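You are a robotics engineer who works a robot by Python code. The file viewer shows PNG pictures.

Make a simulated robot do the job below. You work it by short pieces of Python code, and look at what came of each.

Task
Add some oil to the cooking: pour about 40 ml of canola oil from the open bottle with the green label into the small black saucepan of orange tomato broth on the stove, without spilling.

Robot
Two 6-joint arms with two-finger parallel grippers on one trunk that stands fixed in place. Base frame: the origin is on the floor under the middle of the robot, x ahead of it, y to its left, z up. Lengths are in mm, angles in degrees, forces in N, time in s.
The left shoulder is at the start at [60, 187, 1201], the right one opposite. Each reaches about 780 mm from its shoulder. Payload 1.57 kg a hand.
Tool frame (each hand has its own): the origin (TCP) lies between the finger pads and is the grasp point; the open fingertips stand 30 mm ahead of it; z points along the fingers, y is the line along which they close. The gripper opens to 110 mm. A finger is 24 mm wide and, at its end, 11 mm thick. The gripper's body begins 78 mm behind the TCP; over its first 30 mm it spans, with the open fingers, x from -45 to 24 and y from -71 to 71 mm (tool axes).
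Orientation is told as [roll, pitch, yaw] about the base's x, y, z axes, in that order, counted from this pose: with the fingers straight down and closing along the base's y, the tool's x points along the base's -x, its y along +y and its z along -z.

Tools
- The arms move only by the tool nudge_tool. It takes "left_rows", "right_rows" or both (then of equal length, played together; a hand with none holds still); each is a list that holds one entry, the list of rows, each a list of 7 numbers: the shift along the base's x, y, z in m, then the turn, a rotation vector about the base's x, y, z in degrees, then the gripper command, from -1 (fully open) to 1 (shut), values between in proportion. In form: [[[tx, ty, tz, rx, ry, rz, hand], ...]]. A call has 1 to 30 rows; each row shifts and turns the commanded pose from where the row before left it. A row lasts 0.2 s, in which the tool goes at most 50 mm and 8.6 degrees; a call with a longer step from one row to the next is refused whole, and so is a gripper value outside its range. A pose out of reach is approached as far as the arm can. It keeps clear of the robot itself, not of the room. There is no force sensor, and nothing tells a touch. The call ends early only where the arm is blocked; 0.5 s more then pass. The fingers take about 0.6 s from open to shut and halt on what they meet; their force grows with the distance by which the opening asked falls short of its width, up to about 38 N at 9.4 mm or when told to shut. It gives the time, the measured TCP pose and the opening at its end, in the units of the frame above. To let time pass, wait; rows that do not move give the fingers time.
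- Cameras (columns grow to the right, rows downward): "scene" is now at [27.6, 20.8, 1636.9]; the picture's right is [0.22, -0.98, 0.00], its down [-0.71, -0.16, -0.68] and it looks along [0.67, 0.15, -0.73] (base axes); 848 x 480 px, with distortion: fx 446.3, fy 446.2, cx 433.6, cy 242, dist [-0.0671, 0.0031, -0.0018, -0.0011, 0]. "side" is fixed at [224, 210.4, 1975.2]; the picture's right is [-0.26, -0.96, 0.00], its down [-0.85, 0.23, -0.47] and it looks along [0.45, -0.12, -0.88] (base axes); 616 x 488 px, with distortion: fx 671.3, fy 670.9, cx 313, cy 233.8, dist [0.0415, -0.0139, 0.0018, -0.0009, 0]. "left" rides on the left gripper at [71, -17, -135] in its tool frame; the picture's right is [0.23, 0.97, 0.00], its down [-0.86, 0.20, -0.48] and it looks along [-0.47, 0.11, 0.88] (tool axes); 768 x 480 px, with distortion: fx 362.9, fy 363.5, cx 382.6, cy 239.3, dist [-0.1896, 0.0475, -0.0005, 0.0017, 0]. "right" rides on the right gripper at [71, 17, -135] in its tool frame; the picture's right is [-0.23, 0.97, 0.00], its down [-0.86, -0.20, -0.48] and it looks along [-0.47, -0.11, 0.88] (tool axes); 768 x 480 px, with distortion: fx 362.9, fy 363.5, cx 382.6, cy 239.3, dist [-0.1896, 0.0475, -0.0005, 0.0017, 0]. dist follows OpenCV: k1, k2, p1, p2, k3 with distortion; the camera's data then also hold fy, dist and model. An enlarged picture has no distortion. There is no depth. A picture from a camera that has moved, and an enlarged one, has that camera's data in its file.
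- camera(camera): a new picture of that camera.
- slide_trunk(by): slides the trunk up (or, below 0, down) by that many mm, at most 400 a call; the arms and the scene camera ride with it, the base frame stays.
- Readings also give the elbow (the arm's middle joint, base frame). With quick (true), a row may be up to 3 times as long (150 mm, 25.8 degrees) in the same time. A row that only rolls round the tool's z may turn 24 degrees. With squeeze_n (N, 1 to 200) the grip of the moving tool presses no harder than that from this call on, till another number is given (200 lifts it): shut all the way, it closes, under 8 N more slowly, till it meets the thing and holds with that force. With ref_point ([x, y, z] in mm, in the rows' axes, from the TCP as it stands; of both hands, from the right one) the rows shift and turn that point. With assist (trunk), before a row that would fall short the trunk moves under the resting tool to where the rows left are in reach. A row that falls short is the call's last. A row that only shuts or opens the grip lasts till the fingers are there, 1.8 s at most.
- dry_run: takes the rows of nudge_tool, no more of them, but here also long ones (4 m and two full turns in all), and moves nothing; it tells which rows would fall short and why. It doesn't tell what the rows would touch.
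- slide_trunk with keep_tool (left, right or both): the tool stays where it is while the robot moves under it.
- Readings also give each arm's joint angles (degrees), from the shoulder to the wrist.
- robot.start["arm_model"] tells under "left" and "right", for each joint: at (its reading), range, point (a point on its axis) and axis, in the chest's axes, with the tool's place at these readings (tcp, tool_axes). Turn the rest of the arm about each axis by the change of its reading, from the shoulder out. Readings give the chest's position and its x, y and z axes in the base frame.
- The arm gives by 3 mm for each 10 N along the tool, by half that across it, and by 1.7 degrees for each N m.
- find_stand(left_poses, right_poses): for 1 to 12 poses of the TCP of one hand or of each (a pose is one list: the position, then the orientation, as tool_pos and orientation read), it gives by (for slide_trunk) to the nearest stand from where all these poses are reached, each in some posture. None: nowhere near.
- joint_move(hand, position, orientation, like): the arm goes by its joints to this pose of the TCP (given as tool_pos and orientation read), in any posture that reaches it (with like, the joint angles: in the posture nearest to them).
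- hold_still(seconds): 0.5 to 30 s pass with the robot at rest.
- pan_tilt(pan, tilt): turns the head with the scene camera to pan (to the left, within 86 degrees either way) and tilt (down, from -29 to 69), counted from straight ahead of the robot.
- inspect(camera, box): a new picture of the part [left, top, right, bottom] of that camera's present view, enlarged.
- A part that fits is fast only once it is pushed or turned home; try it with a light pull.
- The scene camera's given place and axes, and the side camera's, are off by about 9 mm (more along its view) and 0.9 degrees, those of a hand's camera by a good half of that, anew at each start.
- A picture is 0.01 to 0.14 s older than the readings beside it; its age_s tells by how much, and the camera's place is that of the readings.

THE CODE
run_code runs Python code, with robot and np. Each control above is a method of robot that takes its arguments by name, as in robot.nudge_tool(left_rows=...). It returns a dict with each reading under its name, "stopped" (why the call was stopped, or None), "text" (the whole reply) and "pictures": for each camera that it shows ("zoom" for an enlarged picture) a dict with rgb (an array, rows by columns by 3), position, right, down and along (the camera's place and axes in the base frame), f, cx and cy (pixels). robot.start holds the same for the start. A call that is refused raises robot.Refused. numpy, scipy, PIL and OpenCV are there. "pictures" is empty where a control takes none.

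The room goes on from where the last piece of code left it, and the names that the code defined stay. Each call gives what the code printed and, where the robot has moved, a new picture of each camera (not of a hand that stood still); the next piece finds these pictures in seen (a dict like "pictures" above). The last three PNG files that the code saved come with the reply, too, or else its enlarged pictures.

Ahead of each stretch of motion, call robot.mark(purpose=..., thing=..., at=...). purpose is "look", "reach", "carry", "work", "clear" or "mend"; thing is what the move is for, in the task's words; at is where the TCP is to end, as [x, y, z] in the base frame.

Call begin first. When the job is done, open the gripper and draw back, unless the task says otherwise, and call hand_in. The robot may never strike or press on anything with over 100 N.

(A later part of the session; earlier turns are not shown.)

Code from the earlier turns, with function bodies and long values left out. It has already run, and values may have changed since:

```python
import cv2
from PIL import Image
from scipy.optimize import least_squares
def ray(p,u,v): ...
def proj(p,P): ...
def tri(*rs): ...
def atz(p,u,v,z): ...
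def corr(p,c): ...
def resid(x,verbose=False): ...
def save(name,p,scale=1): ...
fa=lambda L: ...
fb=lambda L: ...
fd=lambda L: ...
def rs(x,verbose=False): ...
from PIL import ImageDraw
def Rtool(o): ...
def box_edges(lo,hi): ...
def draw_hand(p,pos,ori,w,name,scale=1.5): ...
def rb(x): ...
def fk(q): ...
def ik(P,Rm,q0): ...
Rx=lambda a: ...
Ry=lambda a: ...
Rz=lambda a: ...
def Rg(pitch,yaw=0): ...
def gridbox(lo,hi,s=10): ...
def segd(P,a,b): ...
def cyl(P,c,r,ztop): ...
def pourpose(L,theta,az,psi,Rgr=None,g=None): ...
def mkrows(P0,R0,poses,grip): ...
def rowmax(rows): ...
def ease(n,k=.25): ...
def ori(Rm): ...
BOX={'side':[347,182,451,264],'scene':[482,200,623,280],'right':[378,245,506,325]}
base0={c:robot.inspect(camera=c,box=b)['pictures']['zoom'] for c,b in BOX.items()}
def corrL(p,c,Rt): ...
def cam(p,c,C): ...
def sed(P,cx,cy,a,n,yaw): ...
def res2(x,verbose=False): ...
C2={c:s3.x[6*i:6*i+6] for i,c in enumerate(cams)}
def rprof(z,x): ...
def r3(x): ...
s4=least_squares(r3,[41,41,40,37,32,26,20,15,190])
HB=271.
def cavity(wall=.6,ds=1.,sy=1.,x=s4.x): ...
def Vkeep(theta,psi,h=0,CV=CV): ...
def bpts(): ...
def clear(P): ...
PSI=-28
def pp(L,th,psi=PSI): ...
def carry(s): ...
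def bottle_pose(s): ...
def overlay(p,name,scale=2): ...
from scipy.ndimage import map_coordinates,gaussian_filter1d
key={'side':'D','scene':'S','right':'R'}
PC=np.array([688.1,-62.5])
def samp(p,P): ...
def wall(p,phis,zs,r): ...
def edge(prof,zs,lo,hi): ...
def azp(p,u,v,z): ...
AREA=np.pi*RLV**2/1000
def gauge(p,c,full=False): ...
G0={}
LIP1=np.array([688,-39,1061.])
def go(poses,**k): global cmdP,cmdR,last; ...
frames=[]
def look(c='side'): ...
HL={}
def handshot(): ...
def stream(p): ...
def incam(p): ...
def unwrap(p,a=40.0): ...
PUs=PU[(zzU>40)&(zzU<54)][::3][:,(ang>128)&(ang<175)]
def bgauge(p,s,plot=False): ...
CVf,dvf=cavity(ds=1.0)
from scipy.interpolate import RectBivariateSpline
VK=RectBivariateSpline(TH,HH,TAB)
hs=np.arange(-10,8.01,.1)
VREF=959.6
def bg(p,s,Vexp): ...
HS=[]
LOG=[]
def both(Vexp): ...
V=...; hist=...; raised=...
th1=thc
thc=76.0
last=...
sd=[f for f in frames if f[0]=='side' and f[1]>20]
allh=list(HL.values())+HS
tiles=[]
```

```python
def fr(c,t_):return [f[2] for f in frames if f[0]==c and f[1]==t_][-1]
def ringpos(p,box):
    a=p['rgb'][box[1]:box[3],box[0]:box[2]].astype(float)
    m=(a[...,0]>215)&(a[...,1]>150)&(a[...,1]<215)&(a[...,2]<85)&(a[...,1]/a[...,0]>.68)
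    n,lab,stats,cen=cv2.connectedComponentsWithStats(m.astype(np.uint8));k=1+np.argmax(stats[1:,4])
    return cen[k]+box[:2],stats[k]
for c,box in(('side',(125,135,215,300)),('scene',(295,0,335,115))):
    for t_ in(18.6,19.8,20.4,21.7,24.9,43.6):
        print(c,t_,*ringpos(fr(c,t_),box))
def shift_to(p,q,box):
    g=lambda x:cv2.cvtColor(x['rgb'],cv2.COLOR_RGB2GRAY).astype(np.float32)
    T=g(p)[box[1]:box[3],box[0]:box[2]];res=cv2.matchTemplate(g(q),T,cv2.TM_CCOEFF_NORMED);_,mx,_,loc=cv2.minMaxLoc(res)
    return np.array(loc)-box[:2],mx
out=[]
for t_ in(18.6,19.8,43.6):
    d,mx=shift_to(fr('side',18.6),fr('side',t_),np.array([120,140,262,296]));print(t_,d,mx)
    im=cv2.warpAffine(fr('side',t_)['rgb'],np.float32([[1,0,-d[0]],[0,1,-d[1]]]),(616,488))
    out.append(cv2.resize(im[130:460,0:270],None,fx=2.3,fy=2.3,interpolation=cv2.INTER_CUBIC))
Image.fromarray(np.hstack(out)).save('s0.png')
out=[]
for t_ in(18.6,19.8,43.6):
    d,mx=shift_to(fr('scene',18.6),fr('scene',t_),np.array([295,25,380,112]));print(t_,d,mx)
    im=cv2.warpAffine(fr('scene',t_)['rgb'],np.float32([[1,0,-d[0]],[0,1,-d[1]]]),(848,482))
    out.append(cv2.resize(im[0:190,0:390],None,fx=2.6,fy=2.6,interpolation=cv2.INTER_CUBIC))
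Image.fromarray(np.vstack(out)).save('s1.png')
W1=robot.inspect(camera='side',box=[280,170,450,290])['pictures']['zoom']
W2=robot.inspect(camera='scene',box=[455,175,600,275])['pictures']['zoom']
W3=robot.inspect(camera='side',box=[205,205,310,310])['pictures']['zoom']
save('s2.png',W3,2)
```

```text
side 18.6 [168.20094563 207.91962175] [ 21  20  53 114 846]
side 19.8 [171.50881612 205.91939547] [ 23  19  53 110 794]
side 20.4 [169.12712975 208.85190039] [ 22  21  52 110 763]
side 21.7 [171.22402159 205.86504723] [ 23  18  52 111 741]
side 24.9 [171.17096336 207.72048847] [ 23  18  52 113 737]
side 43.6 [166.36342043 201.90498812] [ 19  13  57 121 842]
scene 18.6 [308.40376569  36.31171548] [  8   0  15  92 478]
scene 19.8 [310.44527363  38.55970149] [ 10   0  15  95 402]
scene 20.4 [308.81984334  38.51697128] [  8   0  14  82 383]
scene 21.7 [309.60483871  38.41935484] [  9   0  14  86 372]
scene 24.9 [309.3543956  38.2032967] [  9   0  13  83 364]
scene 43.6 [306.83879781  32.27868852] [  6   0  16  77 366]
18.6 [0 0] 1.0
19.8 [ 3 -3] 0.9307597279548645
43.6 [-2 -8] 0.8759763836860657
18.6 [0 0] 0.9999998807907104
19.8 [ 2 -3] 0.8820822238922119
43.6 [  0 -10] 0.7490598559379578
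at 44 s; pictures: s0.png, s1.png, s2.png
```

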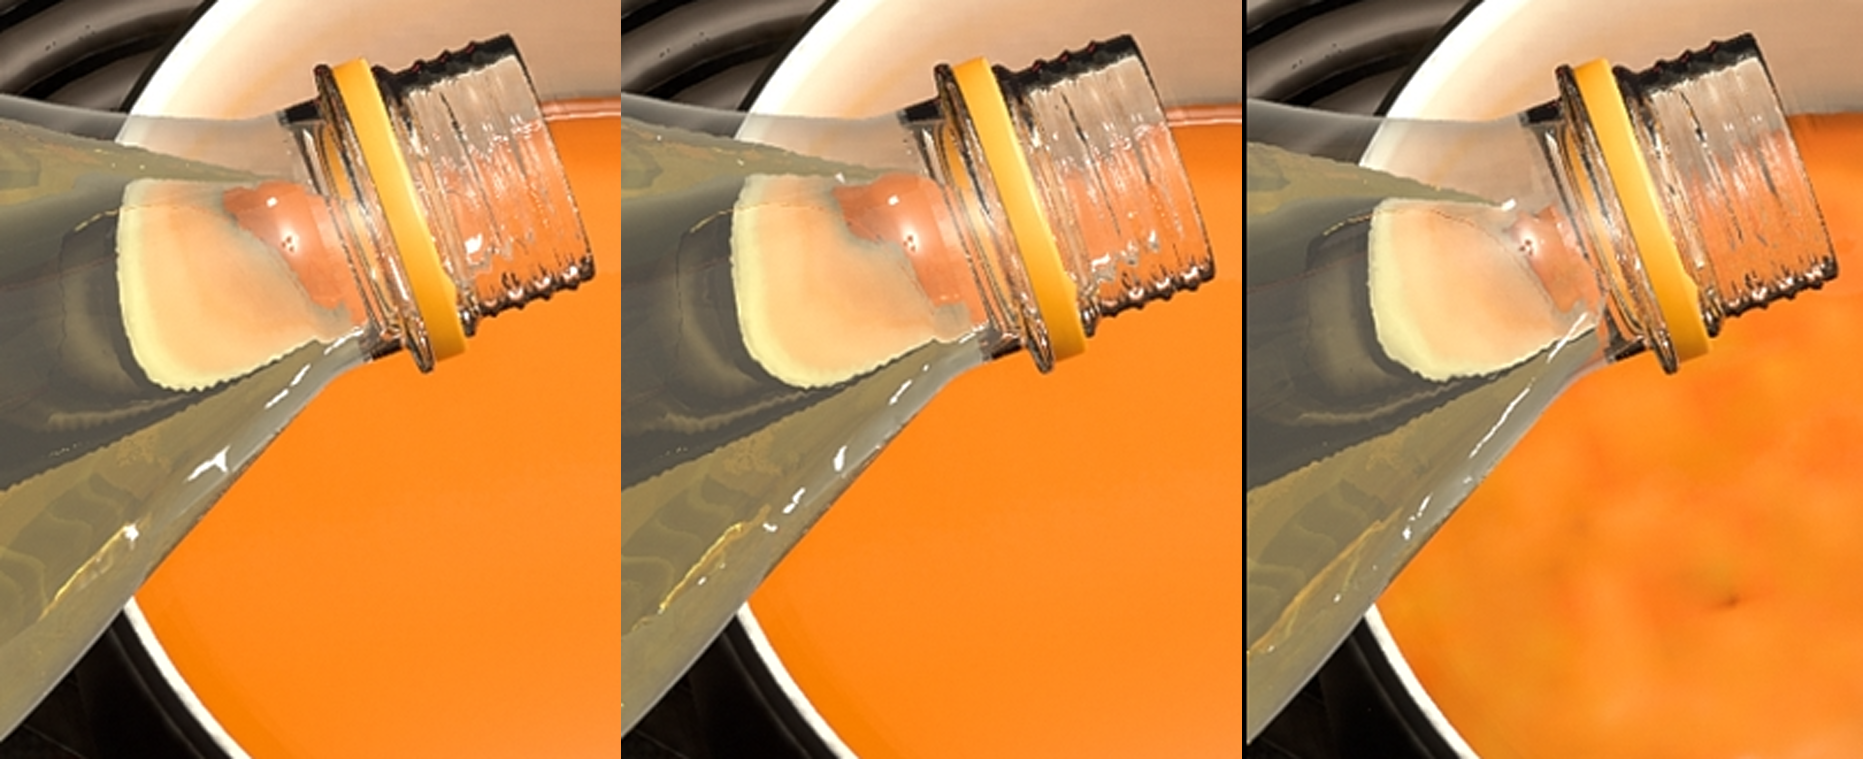

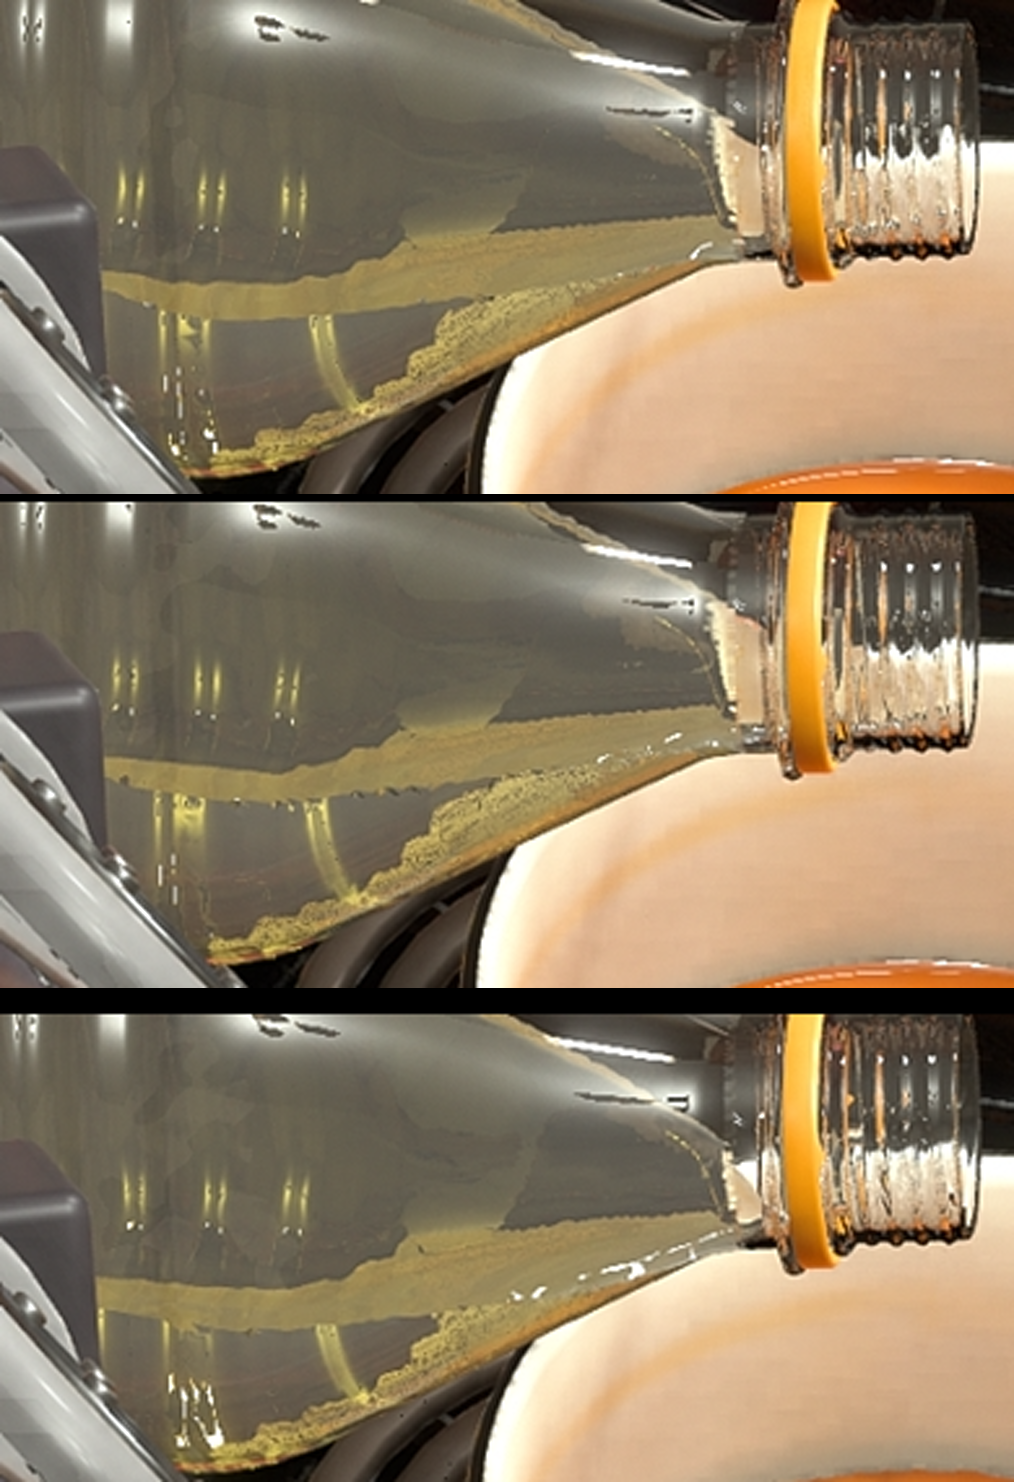

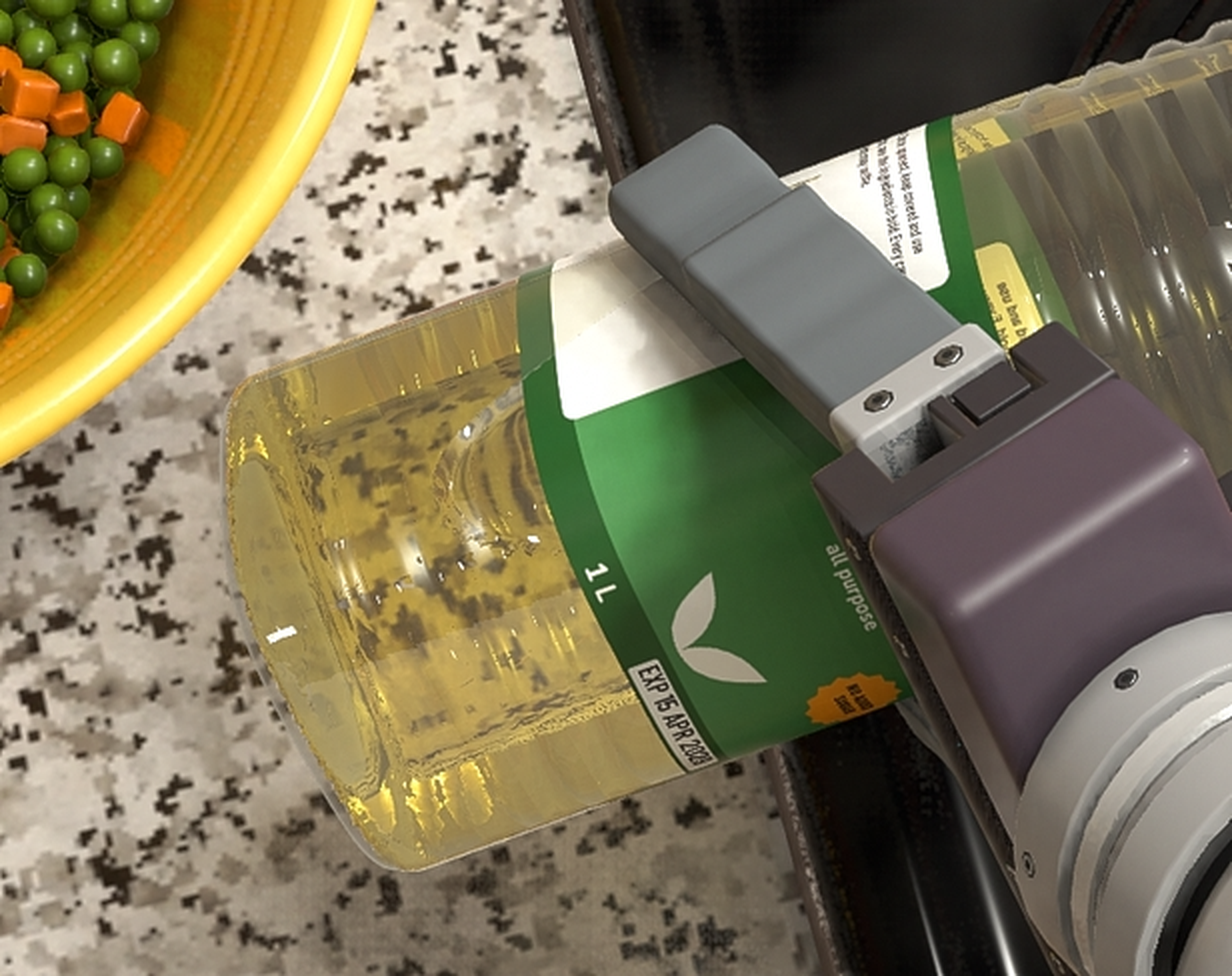

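```python
S186=HL[18.6][1];O1,Rb1,th1_,lip1=bottle_pose(S186)
def farhit(p,u,v,O_,Rb_,wallt=1.0):
    o,d=ray(p,u,v);ob=Rb_.T@(o-O_);db=Rb_.T@d
    t0=np.linalg.norm(ob-[0,0,230]);t=t0+np.linspace(-70,70,2801);P=ob+t[:,None]*db
    rr,nn=rprof(P[:,2],s4.x);f=sed(P*[1,1/.975,1],0,0,rr-wallt,nn,0);ii=np.where(f<0)[0]
    return P[ii[-1]] if len(ii) else None
def pred_shift(c):
    p=corr(fr(c,18.6),C2[key[c]]);return proj(p,O1+Rb1@np.array([0,0,271.]))
print(pred_shift('side'),pred_shift('scene'))
# side view: oil edge against the bright pan wall, by the blue/green ratio
def side_line(t_,d):
    im=fr('side',t_)['rgb'].astype(float);out=[]
    for u in range(62,104,5):
        col=im[180+d[1]:225+d[1],u+d[0]-1:u+d[0]+2].mean(1)[:,0];g=-gaussian_filter1d(col,1,order=1)
        g[:6]=0;j=np.argmax(g);jj=np.arange(max(j-2,0),min(j+3,len(g)));w=np.clip(g[jj],0,None);out.append((u,180+(jj*w).sum()/w.sum()))
    return out
pS=corr(fr('side',18.6),C2['D']);off=np.array([233.,200.])
mouth_obs=np.array([(220+258)/2,(146+246)/2]);off=pred_shift('side')[0]-mouth_obs;print('model minus seen mouth',off)
NE={}
for t_ in(18.6,19.1,19.8,20.4,21.0,21.7,24.9,28.2,29.6,30.9,33.0,35.0,36.4,39.1,43.6):
    d,mx=shift_to(fr('side',18.6),fr('side',t_),np.array([120,140,262,296]))
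    L=side_line(t_,d);Ps=[farhit(pS,u+off[0],v+off[1],O1,Rb1) for u,v in L];Ps=np.array([P for P in Ps if P is not None])
    hh=(O1+Ps@Rb1.T)[:,2]-lip1[2];NE[t_]=(np.median(hh),Ps[:,2].mean())
    print(t_,d,np.round([v for u,v in L],1),'h in 18.6 frame',np.median(hh).round(2),'at z',Ps[:,2].mean().round(0))
```

```text
[[240.31761265 200.69677814]] [[369.24266058  50.18237188]]
model minus seen mouth [1.31761265 4.69677814]
18.6 [0 0] [193.9 195.9 196.6 197.8 199.  199.9 201.  201.8 203.1] h in 18.6 frame 0.16 at z 232.0
19.1 [ 3 -1] [192.4 194.2 194.9 196.4 197.6 198.8 200.7 202.1 203. ] h in 18.6 frame 0.74 at z 233.0
19.8 [ 3 -3] [192.4 193.4 195.3 196.8 197.6 198.8 199.7 200.7 200.9] h in 18.6 frame 0.73 at z 233.0
20.4 [0 0] [191.1 191.5 193.3 194.6 195.3 196.6 197.3 199.3 200.8] h in 18.6 frame 1.65 at z 233.0
21.0 [-1 -4] [190.2 190.3 192.  192.2 193.9 194.1 195.7 196.  197.4] h in 18.6 frame 2.27 at z 233.0
21.7 [ 3 -2] [187.7 189.4 189.4 190.9 191.2 192.7 193.5 194.5 195.7] h in 18.6 frame 3.32 at z 233.0
24.9 [ 2 -2] [188.5 189.8 190.1 191.1 191.7 192.9 193.6 194.6 195.9] h in 18.6 frame 3.04 at z 233.0
28.2 [ 2 -2] [188.8 190.1 190.8 192.  193.2 193.9 195.4 196.1 197.1] h in 18.6 frame 2.72 at z 233.0
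29.6 [ 2 -2] [190.4 191.3 192.4 193.6 194.6 196.3 196.5 204.1 199. ] h in 18.6 frame 2.03 at z 233.0
30.9 [ 2 -1] [188.4 189.4 190.3 191.7 191.9 193.4 194.4 195.7 195.8] h in 18.6 frame 3.06 at z 233.0
33.0 [ 2 -1] [188.7 189.8 190.4 191.6 192.8 193.7 194.5 195.5 196. ] h in 18.6 frame 2.89 at z 233.0
35.0 [ 2 -1] [188.7 189.9 190.6 192.2 193.2 193.9 195.1 195.5 196.4] h in 18.6 frame 2.69 at z 233.0
36.4 [ 2 -1] [189.  190.5 191.2 192.1 193.2 194.1 195.2 195.8 197.2] h in 18.6 frame 2.67 at z 233.0
39.1 [-2 -8] [204.1 206.3 206.8 208.9 210.1 211.6 212.3 213.2 214. ] h in 18.6 frame -3.58 at z 231.0
43.6 [-2 -8] [204.2 206.4 206.9 209.  210.3 211.4 212.  213.4 214.4] h in 18.6 frame -3.68 at z 231.0
at 44 s; pictures: none, as the robot has not moved
```

```python
now={c:robot.inspect(camera=c,box=b)['pictures']['zoom'] for c,b in BOX.items()}
def mirror_map(p,c,phs,zl,rr=77.6,zr=1005.5):
    p=corr(p,C2[key[c]]);ph=np.radians(phs)[None,:];Z=(2*zl-zr)[:,None]+0*ph
    return samp(p,np.stack([PC[0]+rr*np.cos(ph)+0*Z,PC[1]+rr*np.sin(ph)+0*Z,Z],-1))
zl=np.arange(940,960,.1);phs=np.arange(-80,40,.2)
def enh(w):
    g=w[...,2]+w[...,1]*.3;g=g-cv2.GaussianBlur(g,(0,0),25);return np.clip(128+g*14,0,255).astype(np.uint8)[::-1]
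rows_=[]
def lab(a,t):
    im=Image.fromarray(a).convert('RGB');d=ImageDraw.Draw(im);d.text((3,3),t,fill=(255,0,0))
    for z in(945,950,955):d.line([(0,199-(z-940)*10),(12,199-(z-940)*10)],fill=(255,0,0))
    d.line([(0,119),(600,119)],fill=(0,160,0))
    return np.array(im)
sideL=[('a',G0['side'][0])]+[(t_,fr('side',t_)) for t_ in(21.0,21.7,29.6)]+[('now',now['side'])]
sceL=[('a',G0['scene'][0])]+[(t_,fr('scene',t_)) for t_ in(21.0,21.7,24.9)]+[('now',now['scene'])]
rgtL=[('a',G0['right'][0]),('b',base0['right']),('now',now['right']),('now',now['right']),('now',now['right'])]
cols=[np.vstack([lab(enh(mirror_map(p,c,phs,zl)),c+str(n)) for n,p in L]) for c,L in(('side',sideL),('scene',sceL),('right',rgtL))]
Image.fromarray(np.hstack(cols)).save('r.png');save('r2.png',now['right'],2)
```

```text
at 44 s; pictures: r.png, r2.png
```

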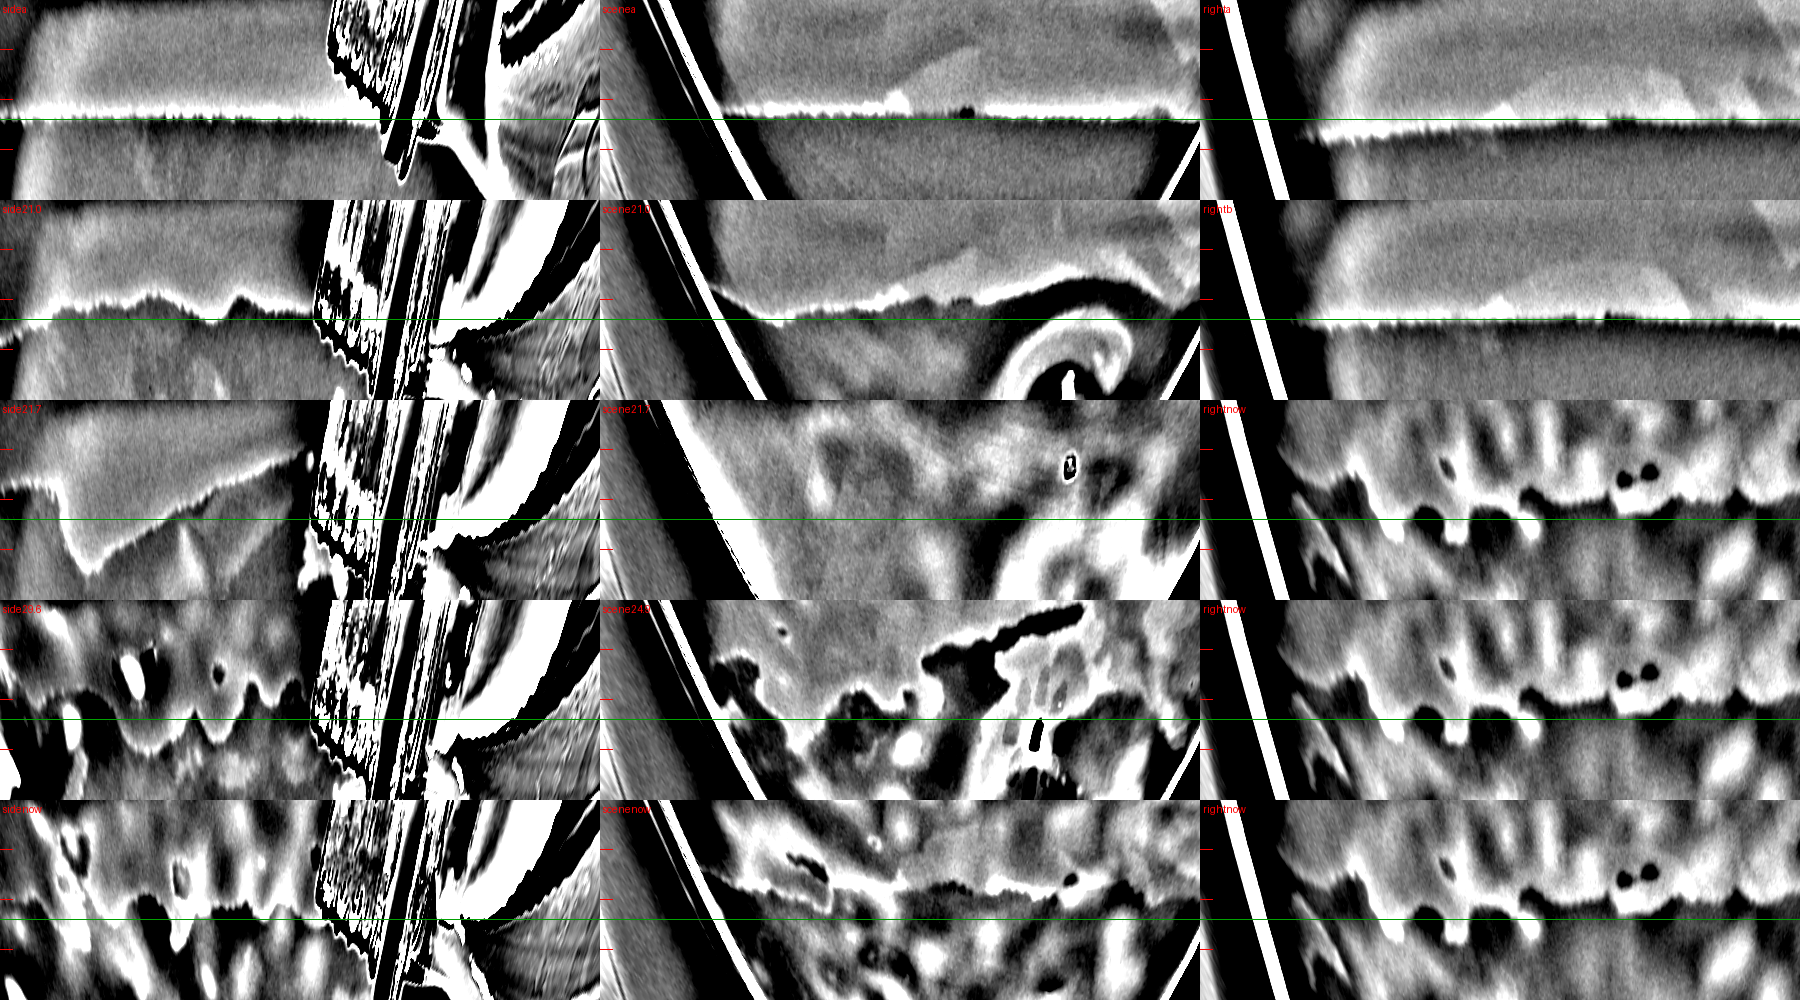

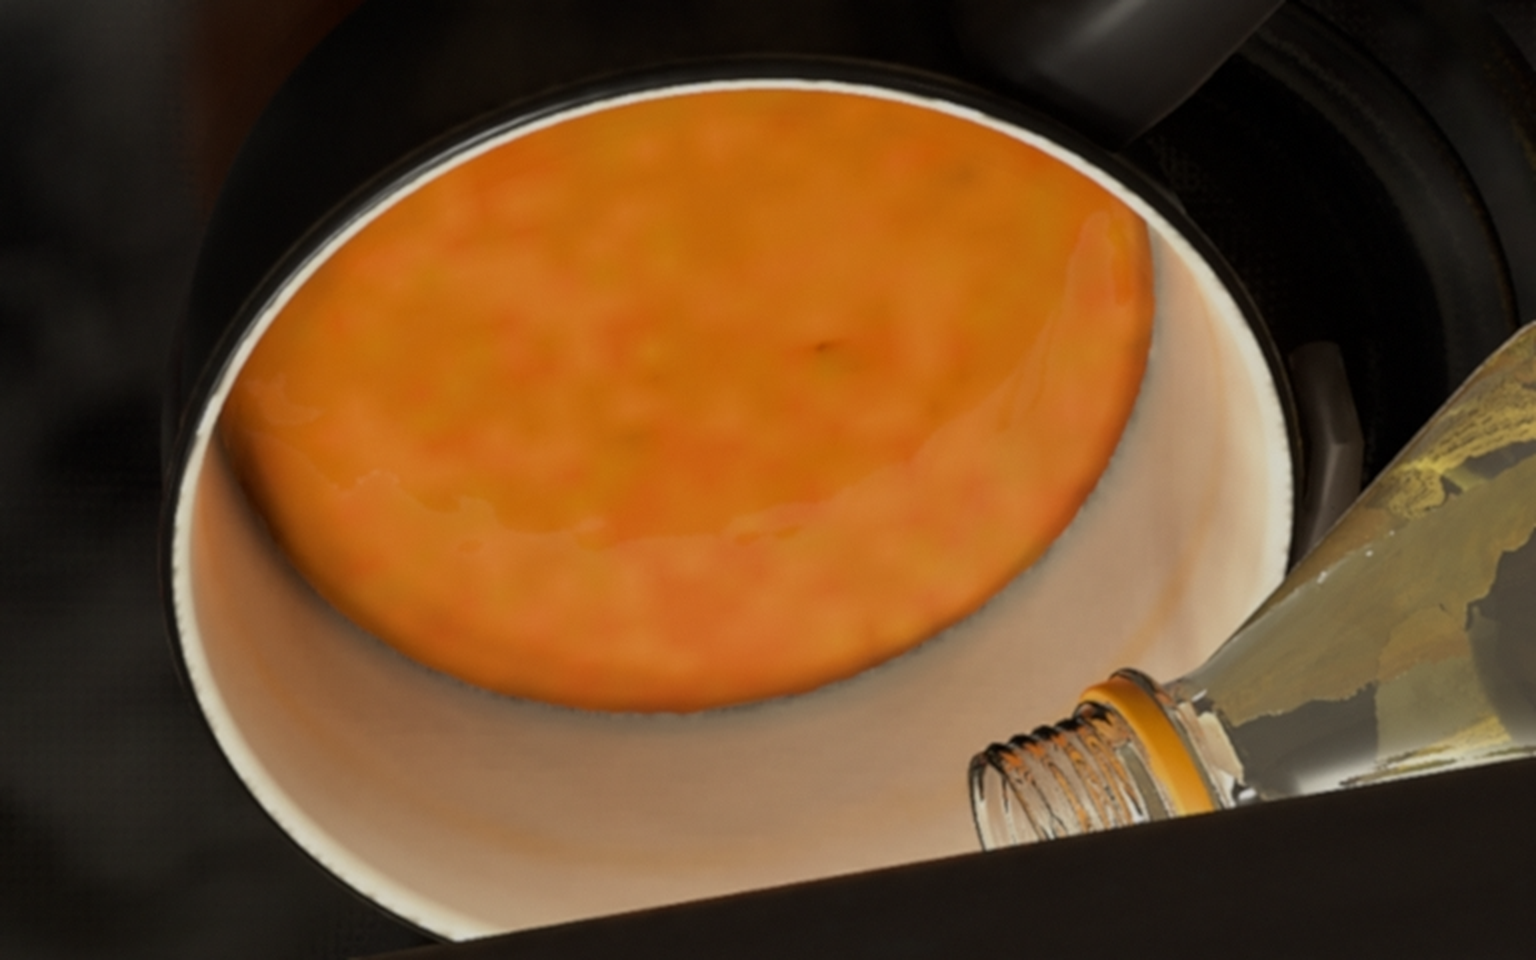

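```python
def rim_shift(p,c):
    # image shift that brings the model rim onto the seen one (outer edge of the white lip on the far half)
    q=corr(p,C2[key[c]]);ph=np.radians({'side':np.r_[np.arange(-125,15,1.)],'scene':np.r_[np.arange(-110,-36,1.),np.arange(-5,8,1.),np.arange(40,80,1.)],'right':np.r_[np.arange(-100,-42,1.),np.arange(45,85,1.)]}[c])
    P=np.c_[PC[0]+77.6*np.cos(ph),PC[1]+77.6*np.sin(ph),0*ph+1005.5];uv=proj(q,P);uv2=proj(q,P+np.c_[-np.sin(ph),np.cos(ph),0*ph]*.1)
    tg=uv2-uv;tg/=np.linalg.norm(tg,axis=1)[:,None];n=np.c_[tg[:,1],-tg[:,0]];cen=proj(q,np.r_[PC,1005.5]);n*=np.sign(((uv-cen)*n).sum(1))[:,None]
    s=np.arange(-9,9,.1);g=p['rgb'].astype(np.float32).mean(-1);X=uv[:,None,:]+s[None,:,None]*n[:,None,:]
    pr=map_coordinates(g,[X[...,1],X[...,0]],order=1,mode='nearest');d=gaussian_filter1d(pr,6,axis=1,order=1);e=s[np.argmin(d,1)]
    sol_=least_squares(lambda x:n@x[:2]+x[2]-e,[0,0,0],loss='soft_l1',f_scale=.3);return sol_.x,np.std(sol_.fun)
def reg(p,c):
    x,sd_=rim_shift(p,c);q=corr(p,C2[key[c]]);q['cx']+=x[0];q['cy']+=x[1];return q,x,sd_
Q={};QA={}
for c in BOX:
    Q[c],x,sd_=reg(now[c],c);QA[c],xa,_=reg(G0[c][0],c);print(c,x.round(2),round(sd_,2),xa.round(2))
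    phs=np.arange(-55,-12,.5);zl=np.arange(944,953,.05);ph=np.radians(phs)[None,:];Z=(2*zl-1005.5)[:,None]+0*ph
    w=samp(QA[c],np.stack([PC[0]+77.6*np.cos(ph)+0*Z,PC[1]+77.6*np.sin(ph)+0*Z,Z],-1)).mean(1);g=gaussian_filter1d(w[:,2],5,order=1);print('  mirror level before',zl[np.argmax(g)].round(2))
gx=np.arange(-45,45,.4);GX,GY=np.meshgrid(gx,gx,indexing='ij')
def tex(c,z,dx=0,dy=0):
    w=samp(Q[c],np.stack([PC[0]+18+GX+dx,PC[1]-5+GY+dy,0*GX+z],-1));g=(w[...,1]-w[...,2]*.8)/w[...,0].clip(100)
    ok=((w[...,2]<60)&(w[...,0]>170)&(w[...,1]>80)).astype(np.uint8);ok=cv2.erode(ok,np.ones((11,11),np.uint8)).astype(np.float32)
    f=lambda a,s:cv2.GaussianBlur(a*ok,(0,0),s)/np.maximum(cv2.GaussianBlur(ok,(0,0),s),1e-3)
    return f(g,2)-f(g,12),ok>0
zz=np.arange(944,957,.25)
for a_,b_ in(('side','scene'),('side','right'),('scene','right')):
    sc=[]
    for z in zz:
        A,ma=tex(a_,z);B,mb=tex(b_,z);m=ma&mb&(np.hypot(GX+18,GY-5)<60);sc.append(np.corrcoef(A[m],B[m])[0,1])
    sc=np.array(sc);j=np.argmax(sc);k=np.polyfit(zz[max(j-5,0):j+6]-950,sc[max(j-5,0):j+6],2);print(a_,b_,round(950-k[1]/2/k[0],2),sc.max().round(2))
Image.fromarray(np.hstack([np.clip(128+tex(c,950)[0]*tex(c,950)[1]*4000,0,255).astype(np.uint8) for c in BOX])).resize((1350,450)).save('x.png')
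```

```text
side [ 0.69 -2.35 -2.1 ] 0.1 [ 0.68 -2.3  -2.06]
  mirror level before 947.35
scene [ 1.44 -0.72 -1.45] 2.01 [ 1.25 -0.43 -1.12]
  mirror level before 948.15
right [ 0.93 -2.78 -1.59] 2.89 [ 1.19 -2.91 -1.52]
  mirror level before 947.75
side scene 950.76 0.84
side right 951.53 0.83
scene right 950.34 0.81
at 44 s; pictures: x.png
```

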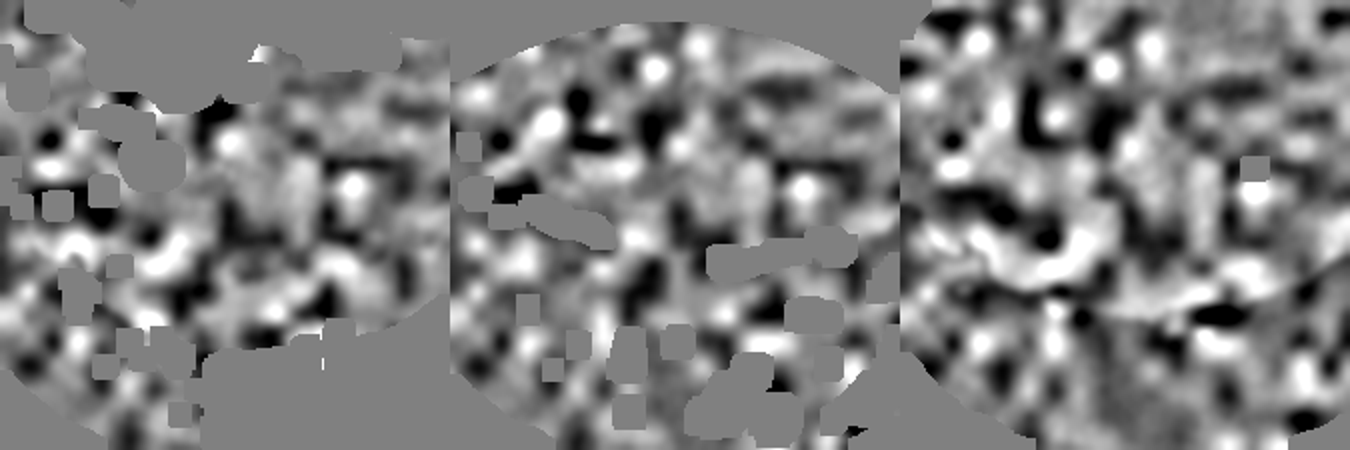

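```python
REFS=fr('side',18.6);gray=lambda x:cv2.cvtColor(x['rgb'],cv2.COLOR_RGB2GRAY).astype(np.float32)
TPL=gray(REFS)[140:296,120:262]
def neck(p):
    res=cv2.matchTemplate(gray(p)[110:326,95:287],TPL,cv2.TM_CCOEFF_NORMED);_,mx,_,(i,j)=cv2.minMaxLoc(res)
    par=lambda a,b,c:.5*(a-c)/(a-2*b+c)
    d=np.array([i-25+par(*res[j,i-1:i+2]),j-30+par(*res[j-1:j+2,i])])
    im=cv2.warpAffine(p['rgb'][...,0].astype(np.float32),np.float32([[1,0,-d[0]],[0,1,-d[1]]]),(616,488));us=np.arange(66,102,2);vs=[]
    for u in us:
        g=-gaussian_filter1d(im[176:230,u-1:u+2].mean(1),1,order=1);g[:8]=0;k=np.argmax(g);kk=np.arange(max(k-2,0),min(k+3,len(g)));w=np.clip(g[kk],0,None);vs.append(176+(kk*w).sum()/w.sum())
    e=np.sort(np.array(vs)-.22*(us-83));v=e[3:-3].mean()
    P=farhit(pS,83+off[0],v+off[1],O1,Rb1);return float((O1+Rb1@P)[2]-lip1[2])
for t_ in(18.6,21.7,24.9,28.2,28.9,29.6,30.2,30.9,31.6,33.0,33.7,34.3,35.0,35.7,36.4,43.6):print(t_,round(neck(fr('side',t_)),2),end=' | ')
HN1=np.mean([neck(fr('side',t_)) for t_ in(35.7,36.4)]);GAIN=1.28
TH=np.arange(72,83.01,1.);HH=np.arange(-10,10.01,1.);TAB=np.zeros((len(TH),len(HH)))
for i,t_ in enumerate(TH):
    Rb_=Rx(t_)@Rz(PSI);zc=np.sort((CVf-Rz(-PSI)@np.array([0,-13.5,HB]))@Rb_[2]);TAB[i]=np.searchsorted(zc,HH)*dvf
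VK=RectBivariateSpline(TH,HH,TAB)
vk=lambda th,hn:float(VK(th,hn/GAIN+(th-76.77)*.663)[0,0])
V1=18.5;VEND1=vk(79.05,HN1)
print('\nfirst pour by this gauge',vk(76.77,neck(REFS))-VEND1,vk(76.77,neck(REFS))-vk(75.79,neck(now['side'])),'to come at 80.0',VEND1-vk(80.,HN1))
TH2=80.0
robot.mark(purpose='work',thing='pour the rest of the 40 ml of canola oil into the small black saucepan',at=[float(v) for v in pp(LIP1,TH2)[0].round(0)])
go([pp(LIP1+[0,0,3*(1-s)],76+(TH2-76)*s)[:2] for s in(.2,.48,.72,.88,.97,1)]);thc=TH2
L2=[];t_start=last['time_s'];h0=None
for i in range(24):
    ps=robot.inspect(camera='side',box=BOX['side'])['pictures']['zoom'];frames.append(('side',last['time_s'],ps));hn=neck(ps)
    ph_=robot.inspect(camera='left',box=[400,0,560,160])['pictures']['zoom'];HS.append((ph_,dict(last,pictures=None)))
    thr=bottle_pose(last)[2];L2.append((last['time_s'],hn));a=np.array(L2)
    hs_=hn if len(a)<4 else np.polyval(np.polyfit(a[-4:,0],a[-4:,1],1),a[-1,0])
    h0=a[:3,1].max()
    VA=V1-1+VEND1-vk((thr+thc)/2,hs_);VB=V1+2+15.8*(h0-hs_)/GAIN
    print('t %.1f tilt %.2f hn %.2f  VA %.1f VB %.1f'%(last['time_s'],thr,hn,VA,VB))
    if len(a)>=4 and (VA+VB)/2>=39:break
    if last['time_s']-t_start>13:break
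    last=robot.hold_still(seconds=0.5)
go([pp(LIP1+[0,0,3*s],TH2+(76.0-TH2)*s)[:2] for s in(.35,.7,.92,1)]);thc=76.0
last=robot.hold_still(seconds=1.5)
now2={c:robot.inspect(camera=c,box=b)['pictures']['zoom'] for c,b in BOX.items()}
ph_=robot.inspect(camera='left',box=[400,0,560,160])['pictures']['zoom'];HS.append((ph_,dict(last,pictures=None)))
print(last['time_s'],bottle_pose(last)[2],neck(now2['side']),bg(ph_,last,35))
sd=[f for f in frames if f[0]=='side' and f[1]>44];tiles=[]
for f in sd[:12]:
    im=Image.fromarray(f[2]['rgb'][130:480,30:450].copy());ImageDraw.Draw(im).text((5,5),str(f[1]),fill=(255,0,0));tiles.append(np.array(im))
while len(tiles)%4:tiles.append(tiles[0]*0)
Image.fromarray(np.vstack([np.hstack(tiles[i:i+4]) for i in range(0,len(tiles),4)])).save('m0.png')
save('p1.png',now2['side'],2);save('p0.png',ph_)
```

```text
18.6 0.21 | 21.7 3.38 | 24.9 3.37 | 28.2 2.79 | 28.9 2.44 | 29.6 2.02 | 30.2 3.15 | 30.9 3.14 | 31.6 2.97 | 33.0 2.98 | 33.7 2.97 | 34.3 2.92 | 35.0 2.85 | 35.7 2.68 | 36.4 2.73 | 43.6 -3.55 | 
first pour by this gauge 26.46671853634905 18.235798676473905 to come at 80.0 26.912705245045004
t 44.9 tilt 79.62 hn 3.89  VA 24.0 VB 20.5
t 45.6 tilt 79.62 hn 3.66  VA 26.8 VB 23.3
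t 46.3 tilt 79.62 hn 3.21  VA 32.5 VB 29.0
t 47.0 tilt 79.62 hn 3.26  VA 33.2 VB 29.6
t 47.7 tilt 79.62 hn 2.92  VA 35.9 VB 32.3
t 48.4 tilt 79.62 hn 2.67  VA 38.6 VB 34.9
t 49.0 tilt 79.62 hn 2.62  VA 40.8 VB 37.1
t 49.7 tilt 79.62 hn 2.56  VA 41.1 VB 37.4
52.5 75.72646784073169 -5.003009064311755 (35.295871448743696, np.float64(-4.981396759277614), np.float64(75.72646784073169))
at 52 s; pictures: scene, side, m0.png, p1.png, p0.png
```

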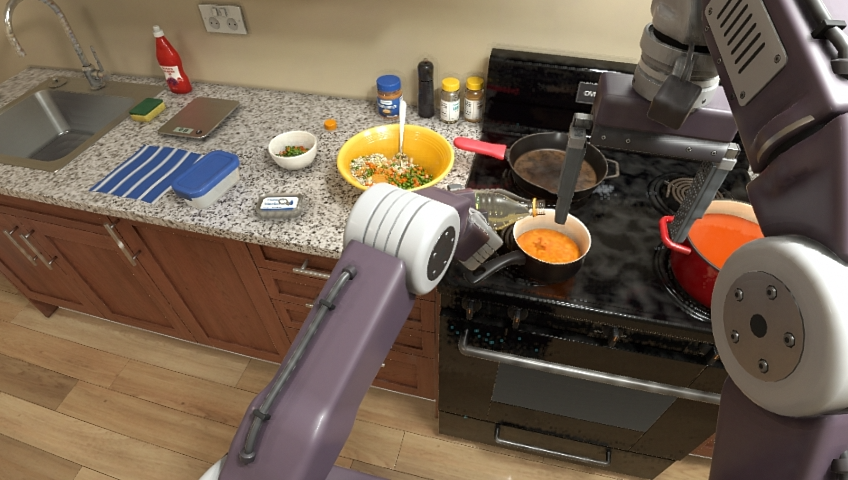

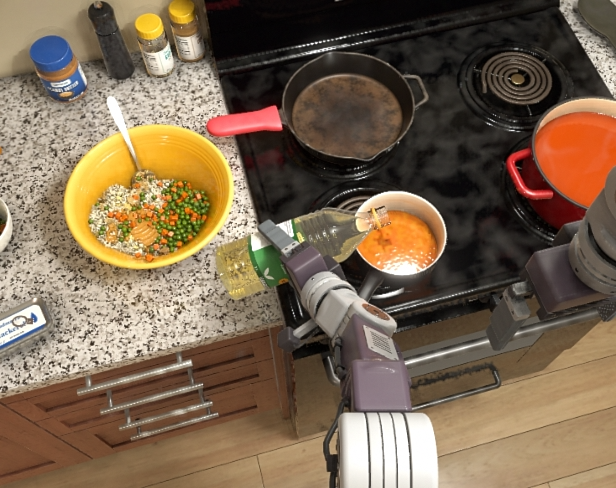

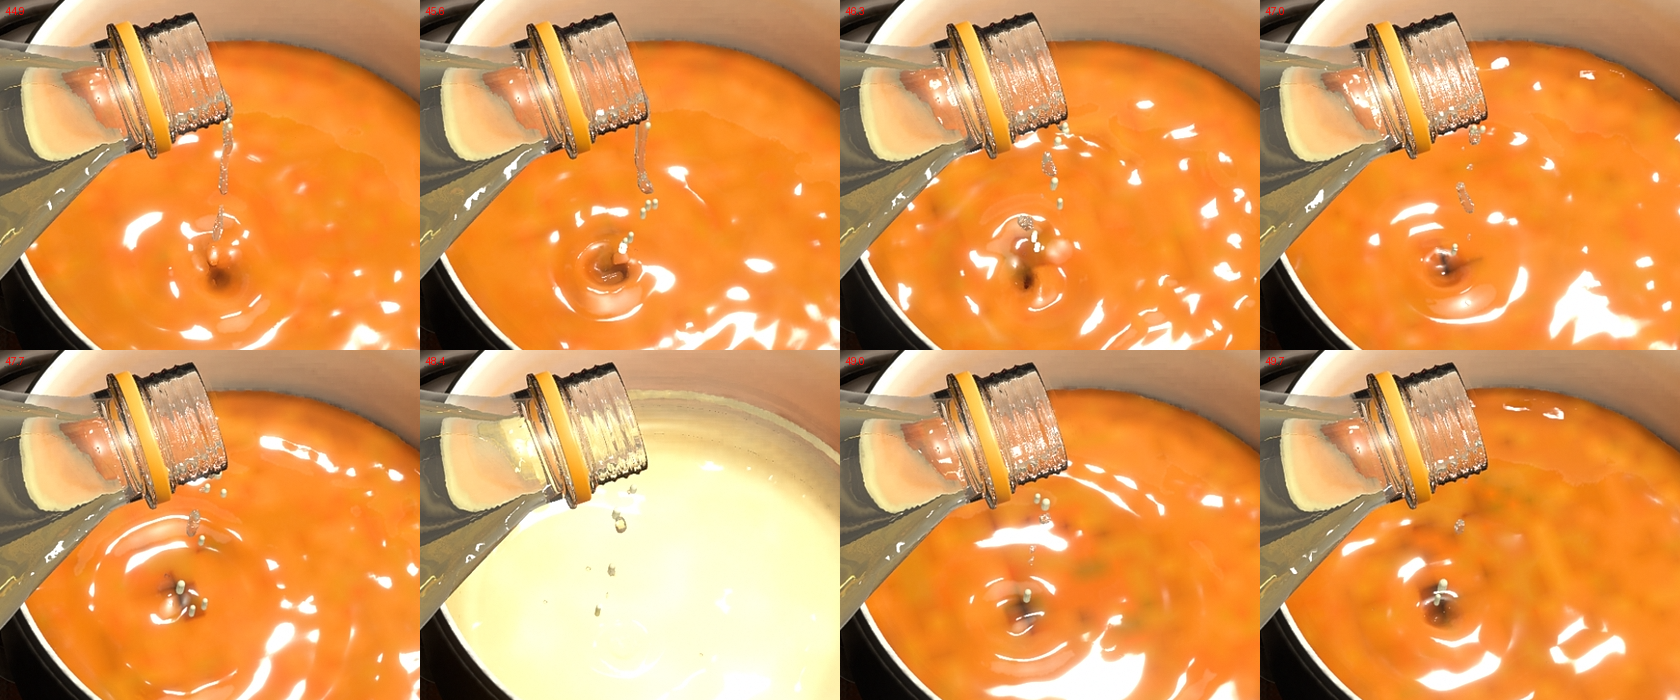

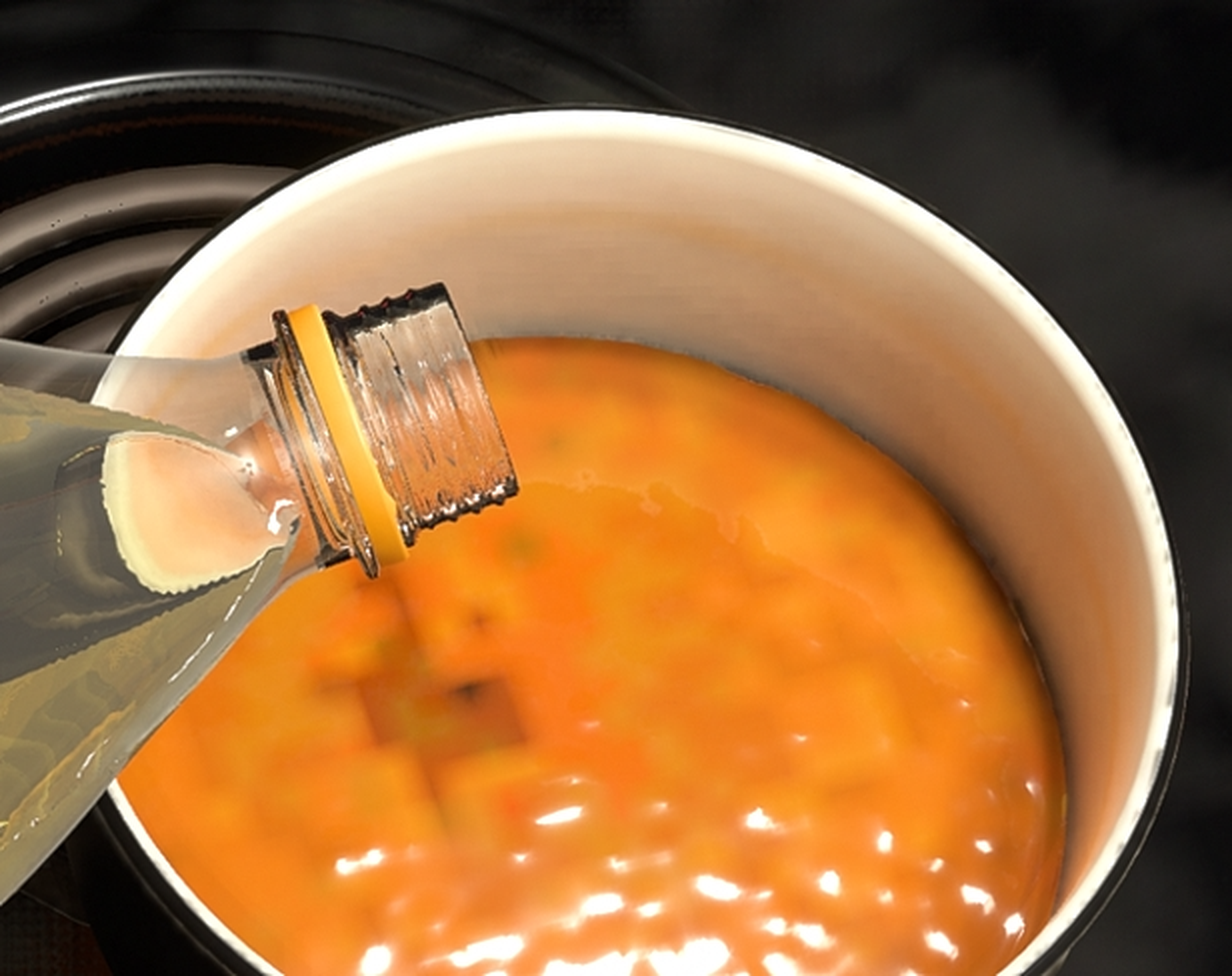

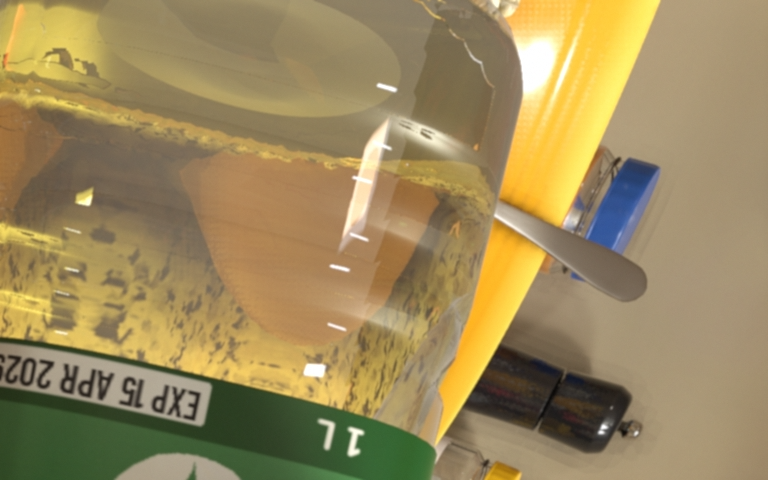

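```python
def stereo(pics):
    global Q
    Q={c:reg(pics[c],c)[0] for c in BOX};out=[]
    zz=np.arange(946,958,.25)
    T={c:[tex(c,z) for z in zz] for c in BOX}
    for a_,b_ in(('side','scene'),('side','right'),('scene','right')):
        sc=[]
        for (A,ma),(B,mb) in zip(T[a_],T[b_]):
            m=ma&mb&(np.hypot(GX+18,GY-5)<60);sc.append(np.corrcoef(A[m],B[m])[0,1])
        sc=np.array(sc);j=np.argmax(sc);k=np.polyfit(zz[max(j-5,0):j+6]-950,sc[max(j-5,0):j+6],2);out.append((round(950-k[1]/2/k[0],2),sc.max().round(2)))
    return np.array(out).T
print(stereo(now));print(stereo(now2))
for c in BOX:print(c,np.round(gauge(now[c],c),2),np.round(gauge(now2[c],c),2),reg(now[c],c)[1].round(2),reg(now2[c],c)[1].round(2))
zl=np.arange(940,960,.1);phs=np.arange(-80,40,.2)
def mm(p,c):
    q=reg(p,c)[0];ph=np.radians(phs)[None,:];Z=(2*zl-1005.5)[:,None]+0*ph
    return samp(q,np.stack([PC[0]+77.6*np.cos(ph)+0*Z,PC[1]+77.6*np.sin(ph)+0*Z,Z],-1))
cols=[np.vstack([lab(enh(mm(p,c)),c+n) for n,p in(('a',G0[c][0]),('1',now[c]),('2',now2[c]))]) for c in BOX]
Image.fromarray(np.hstack(cols)).save('r.png');save('r2.png',now2['scene'],2)
ims=[]
for p,s in (HL[18.6],[h for h in HS if h[1]['time_s']==43.6][0],HS[-1]):
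    w,P=unwrap(p);H=(O1+P@Rb1.T)[...,2]-lip1[2];im=w.copy()
    for h in(-2,0,2):im[(abs(H-h)<.03)&(np.arange(im.shape[0])[:,None]%12<3)]=(255,0,0) if h==0 else (0,0,255)
    ims.append(im[:,200:800].astype(np.uint8));print(bg(p,S186,0)[:2])
Image.fromarray(np.hstack(ims)).save('u.png')
```

```text
[[9.5076e+02 9.5153e+02 9.5034e+02]
 [8.4000e-01 8.3000e-01 8.1000e-01]]
[[9.5202e+02 9.5205e+02 9.5051e+02]
 [8.3000e-01 7.9000e-01 8.4000e-01]]
side [ 951.98 1005.65] [ 953.09 1005.65] [ 0.69 -2.35 -2.1 ] [ 0.68 -2.36 -2.1 ]
scene [ 951.24 1005.45] [ 952.27 1005.53] [ 1.44 -0.72 -1.45] [ 1.61 -0.97 -1.63]
right [ 949.12 1003.  ] [ 950.41 1002.98] [ 0.93 -2.78 -1.59] [ 1.21 -2.61 -1.51]
(-0.02787458998523107, np.float64(0.050109912159035694))
(-4.749840615013909, np.float64(0.4055695827365427))
(13.321080492477222, np.float64(-0.9404085417674829))
at 52 s; pictures: r.png, r2.png, u.png
```

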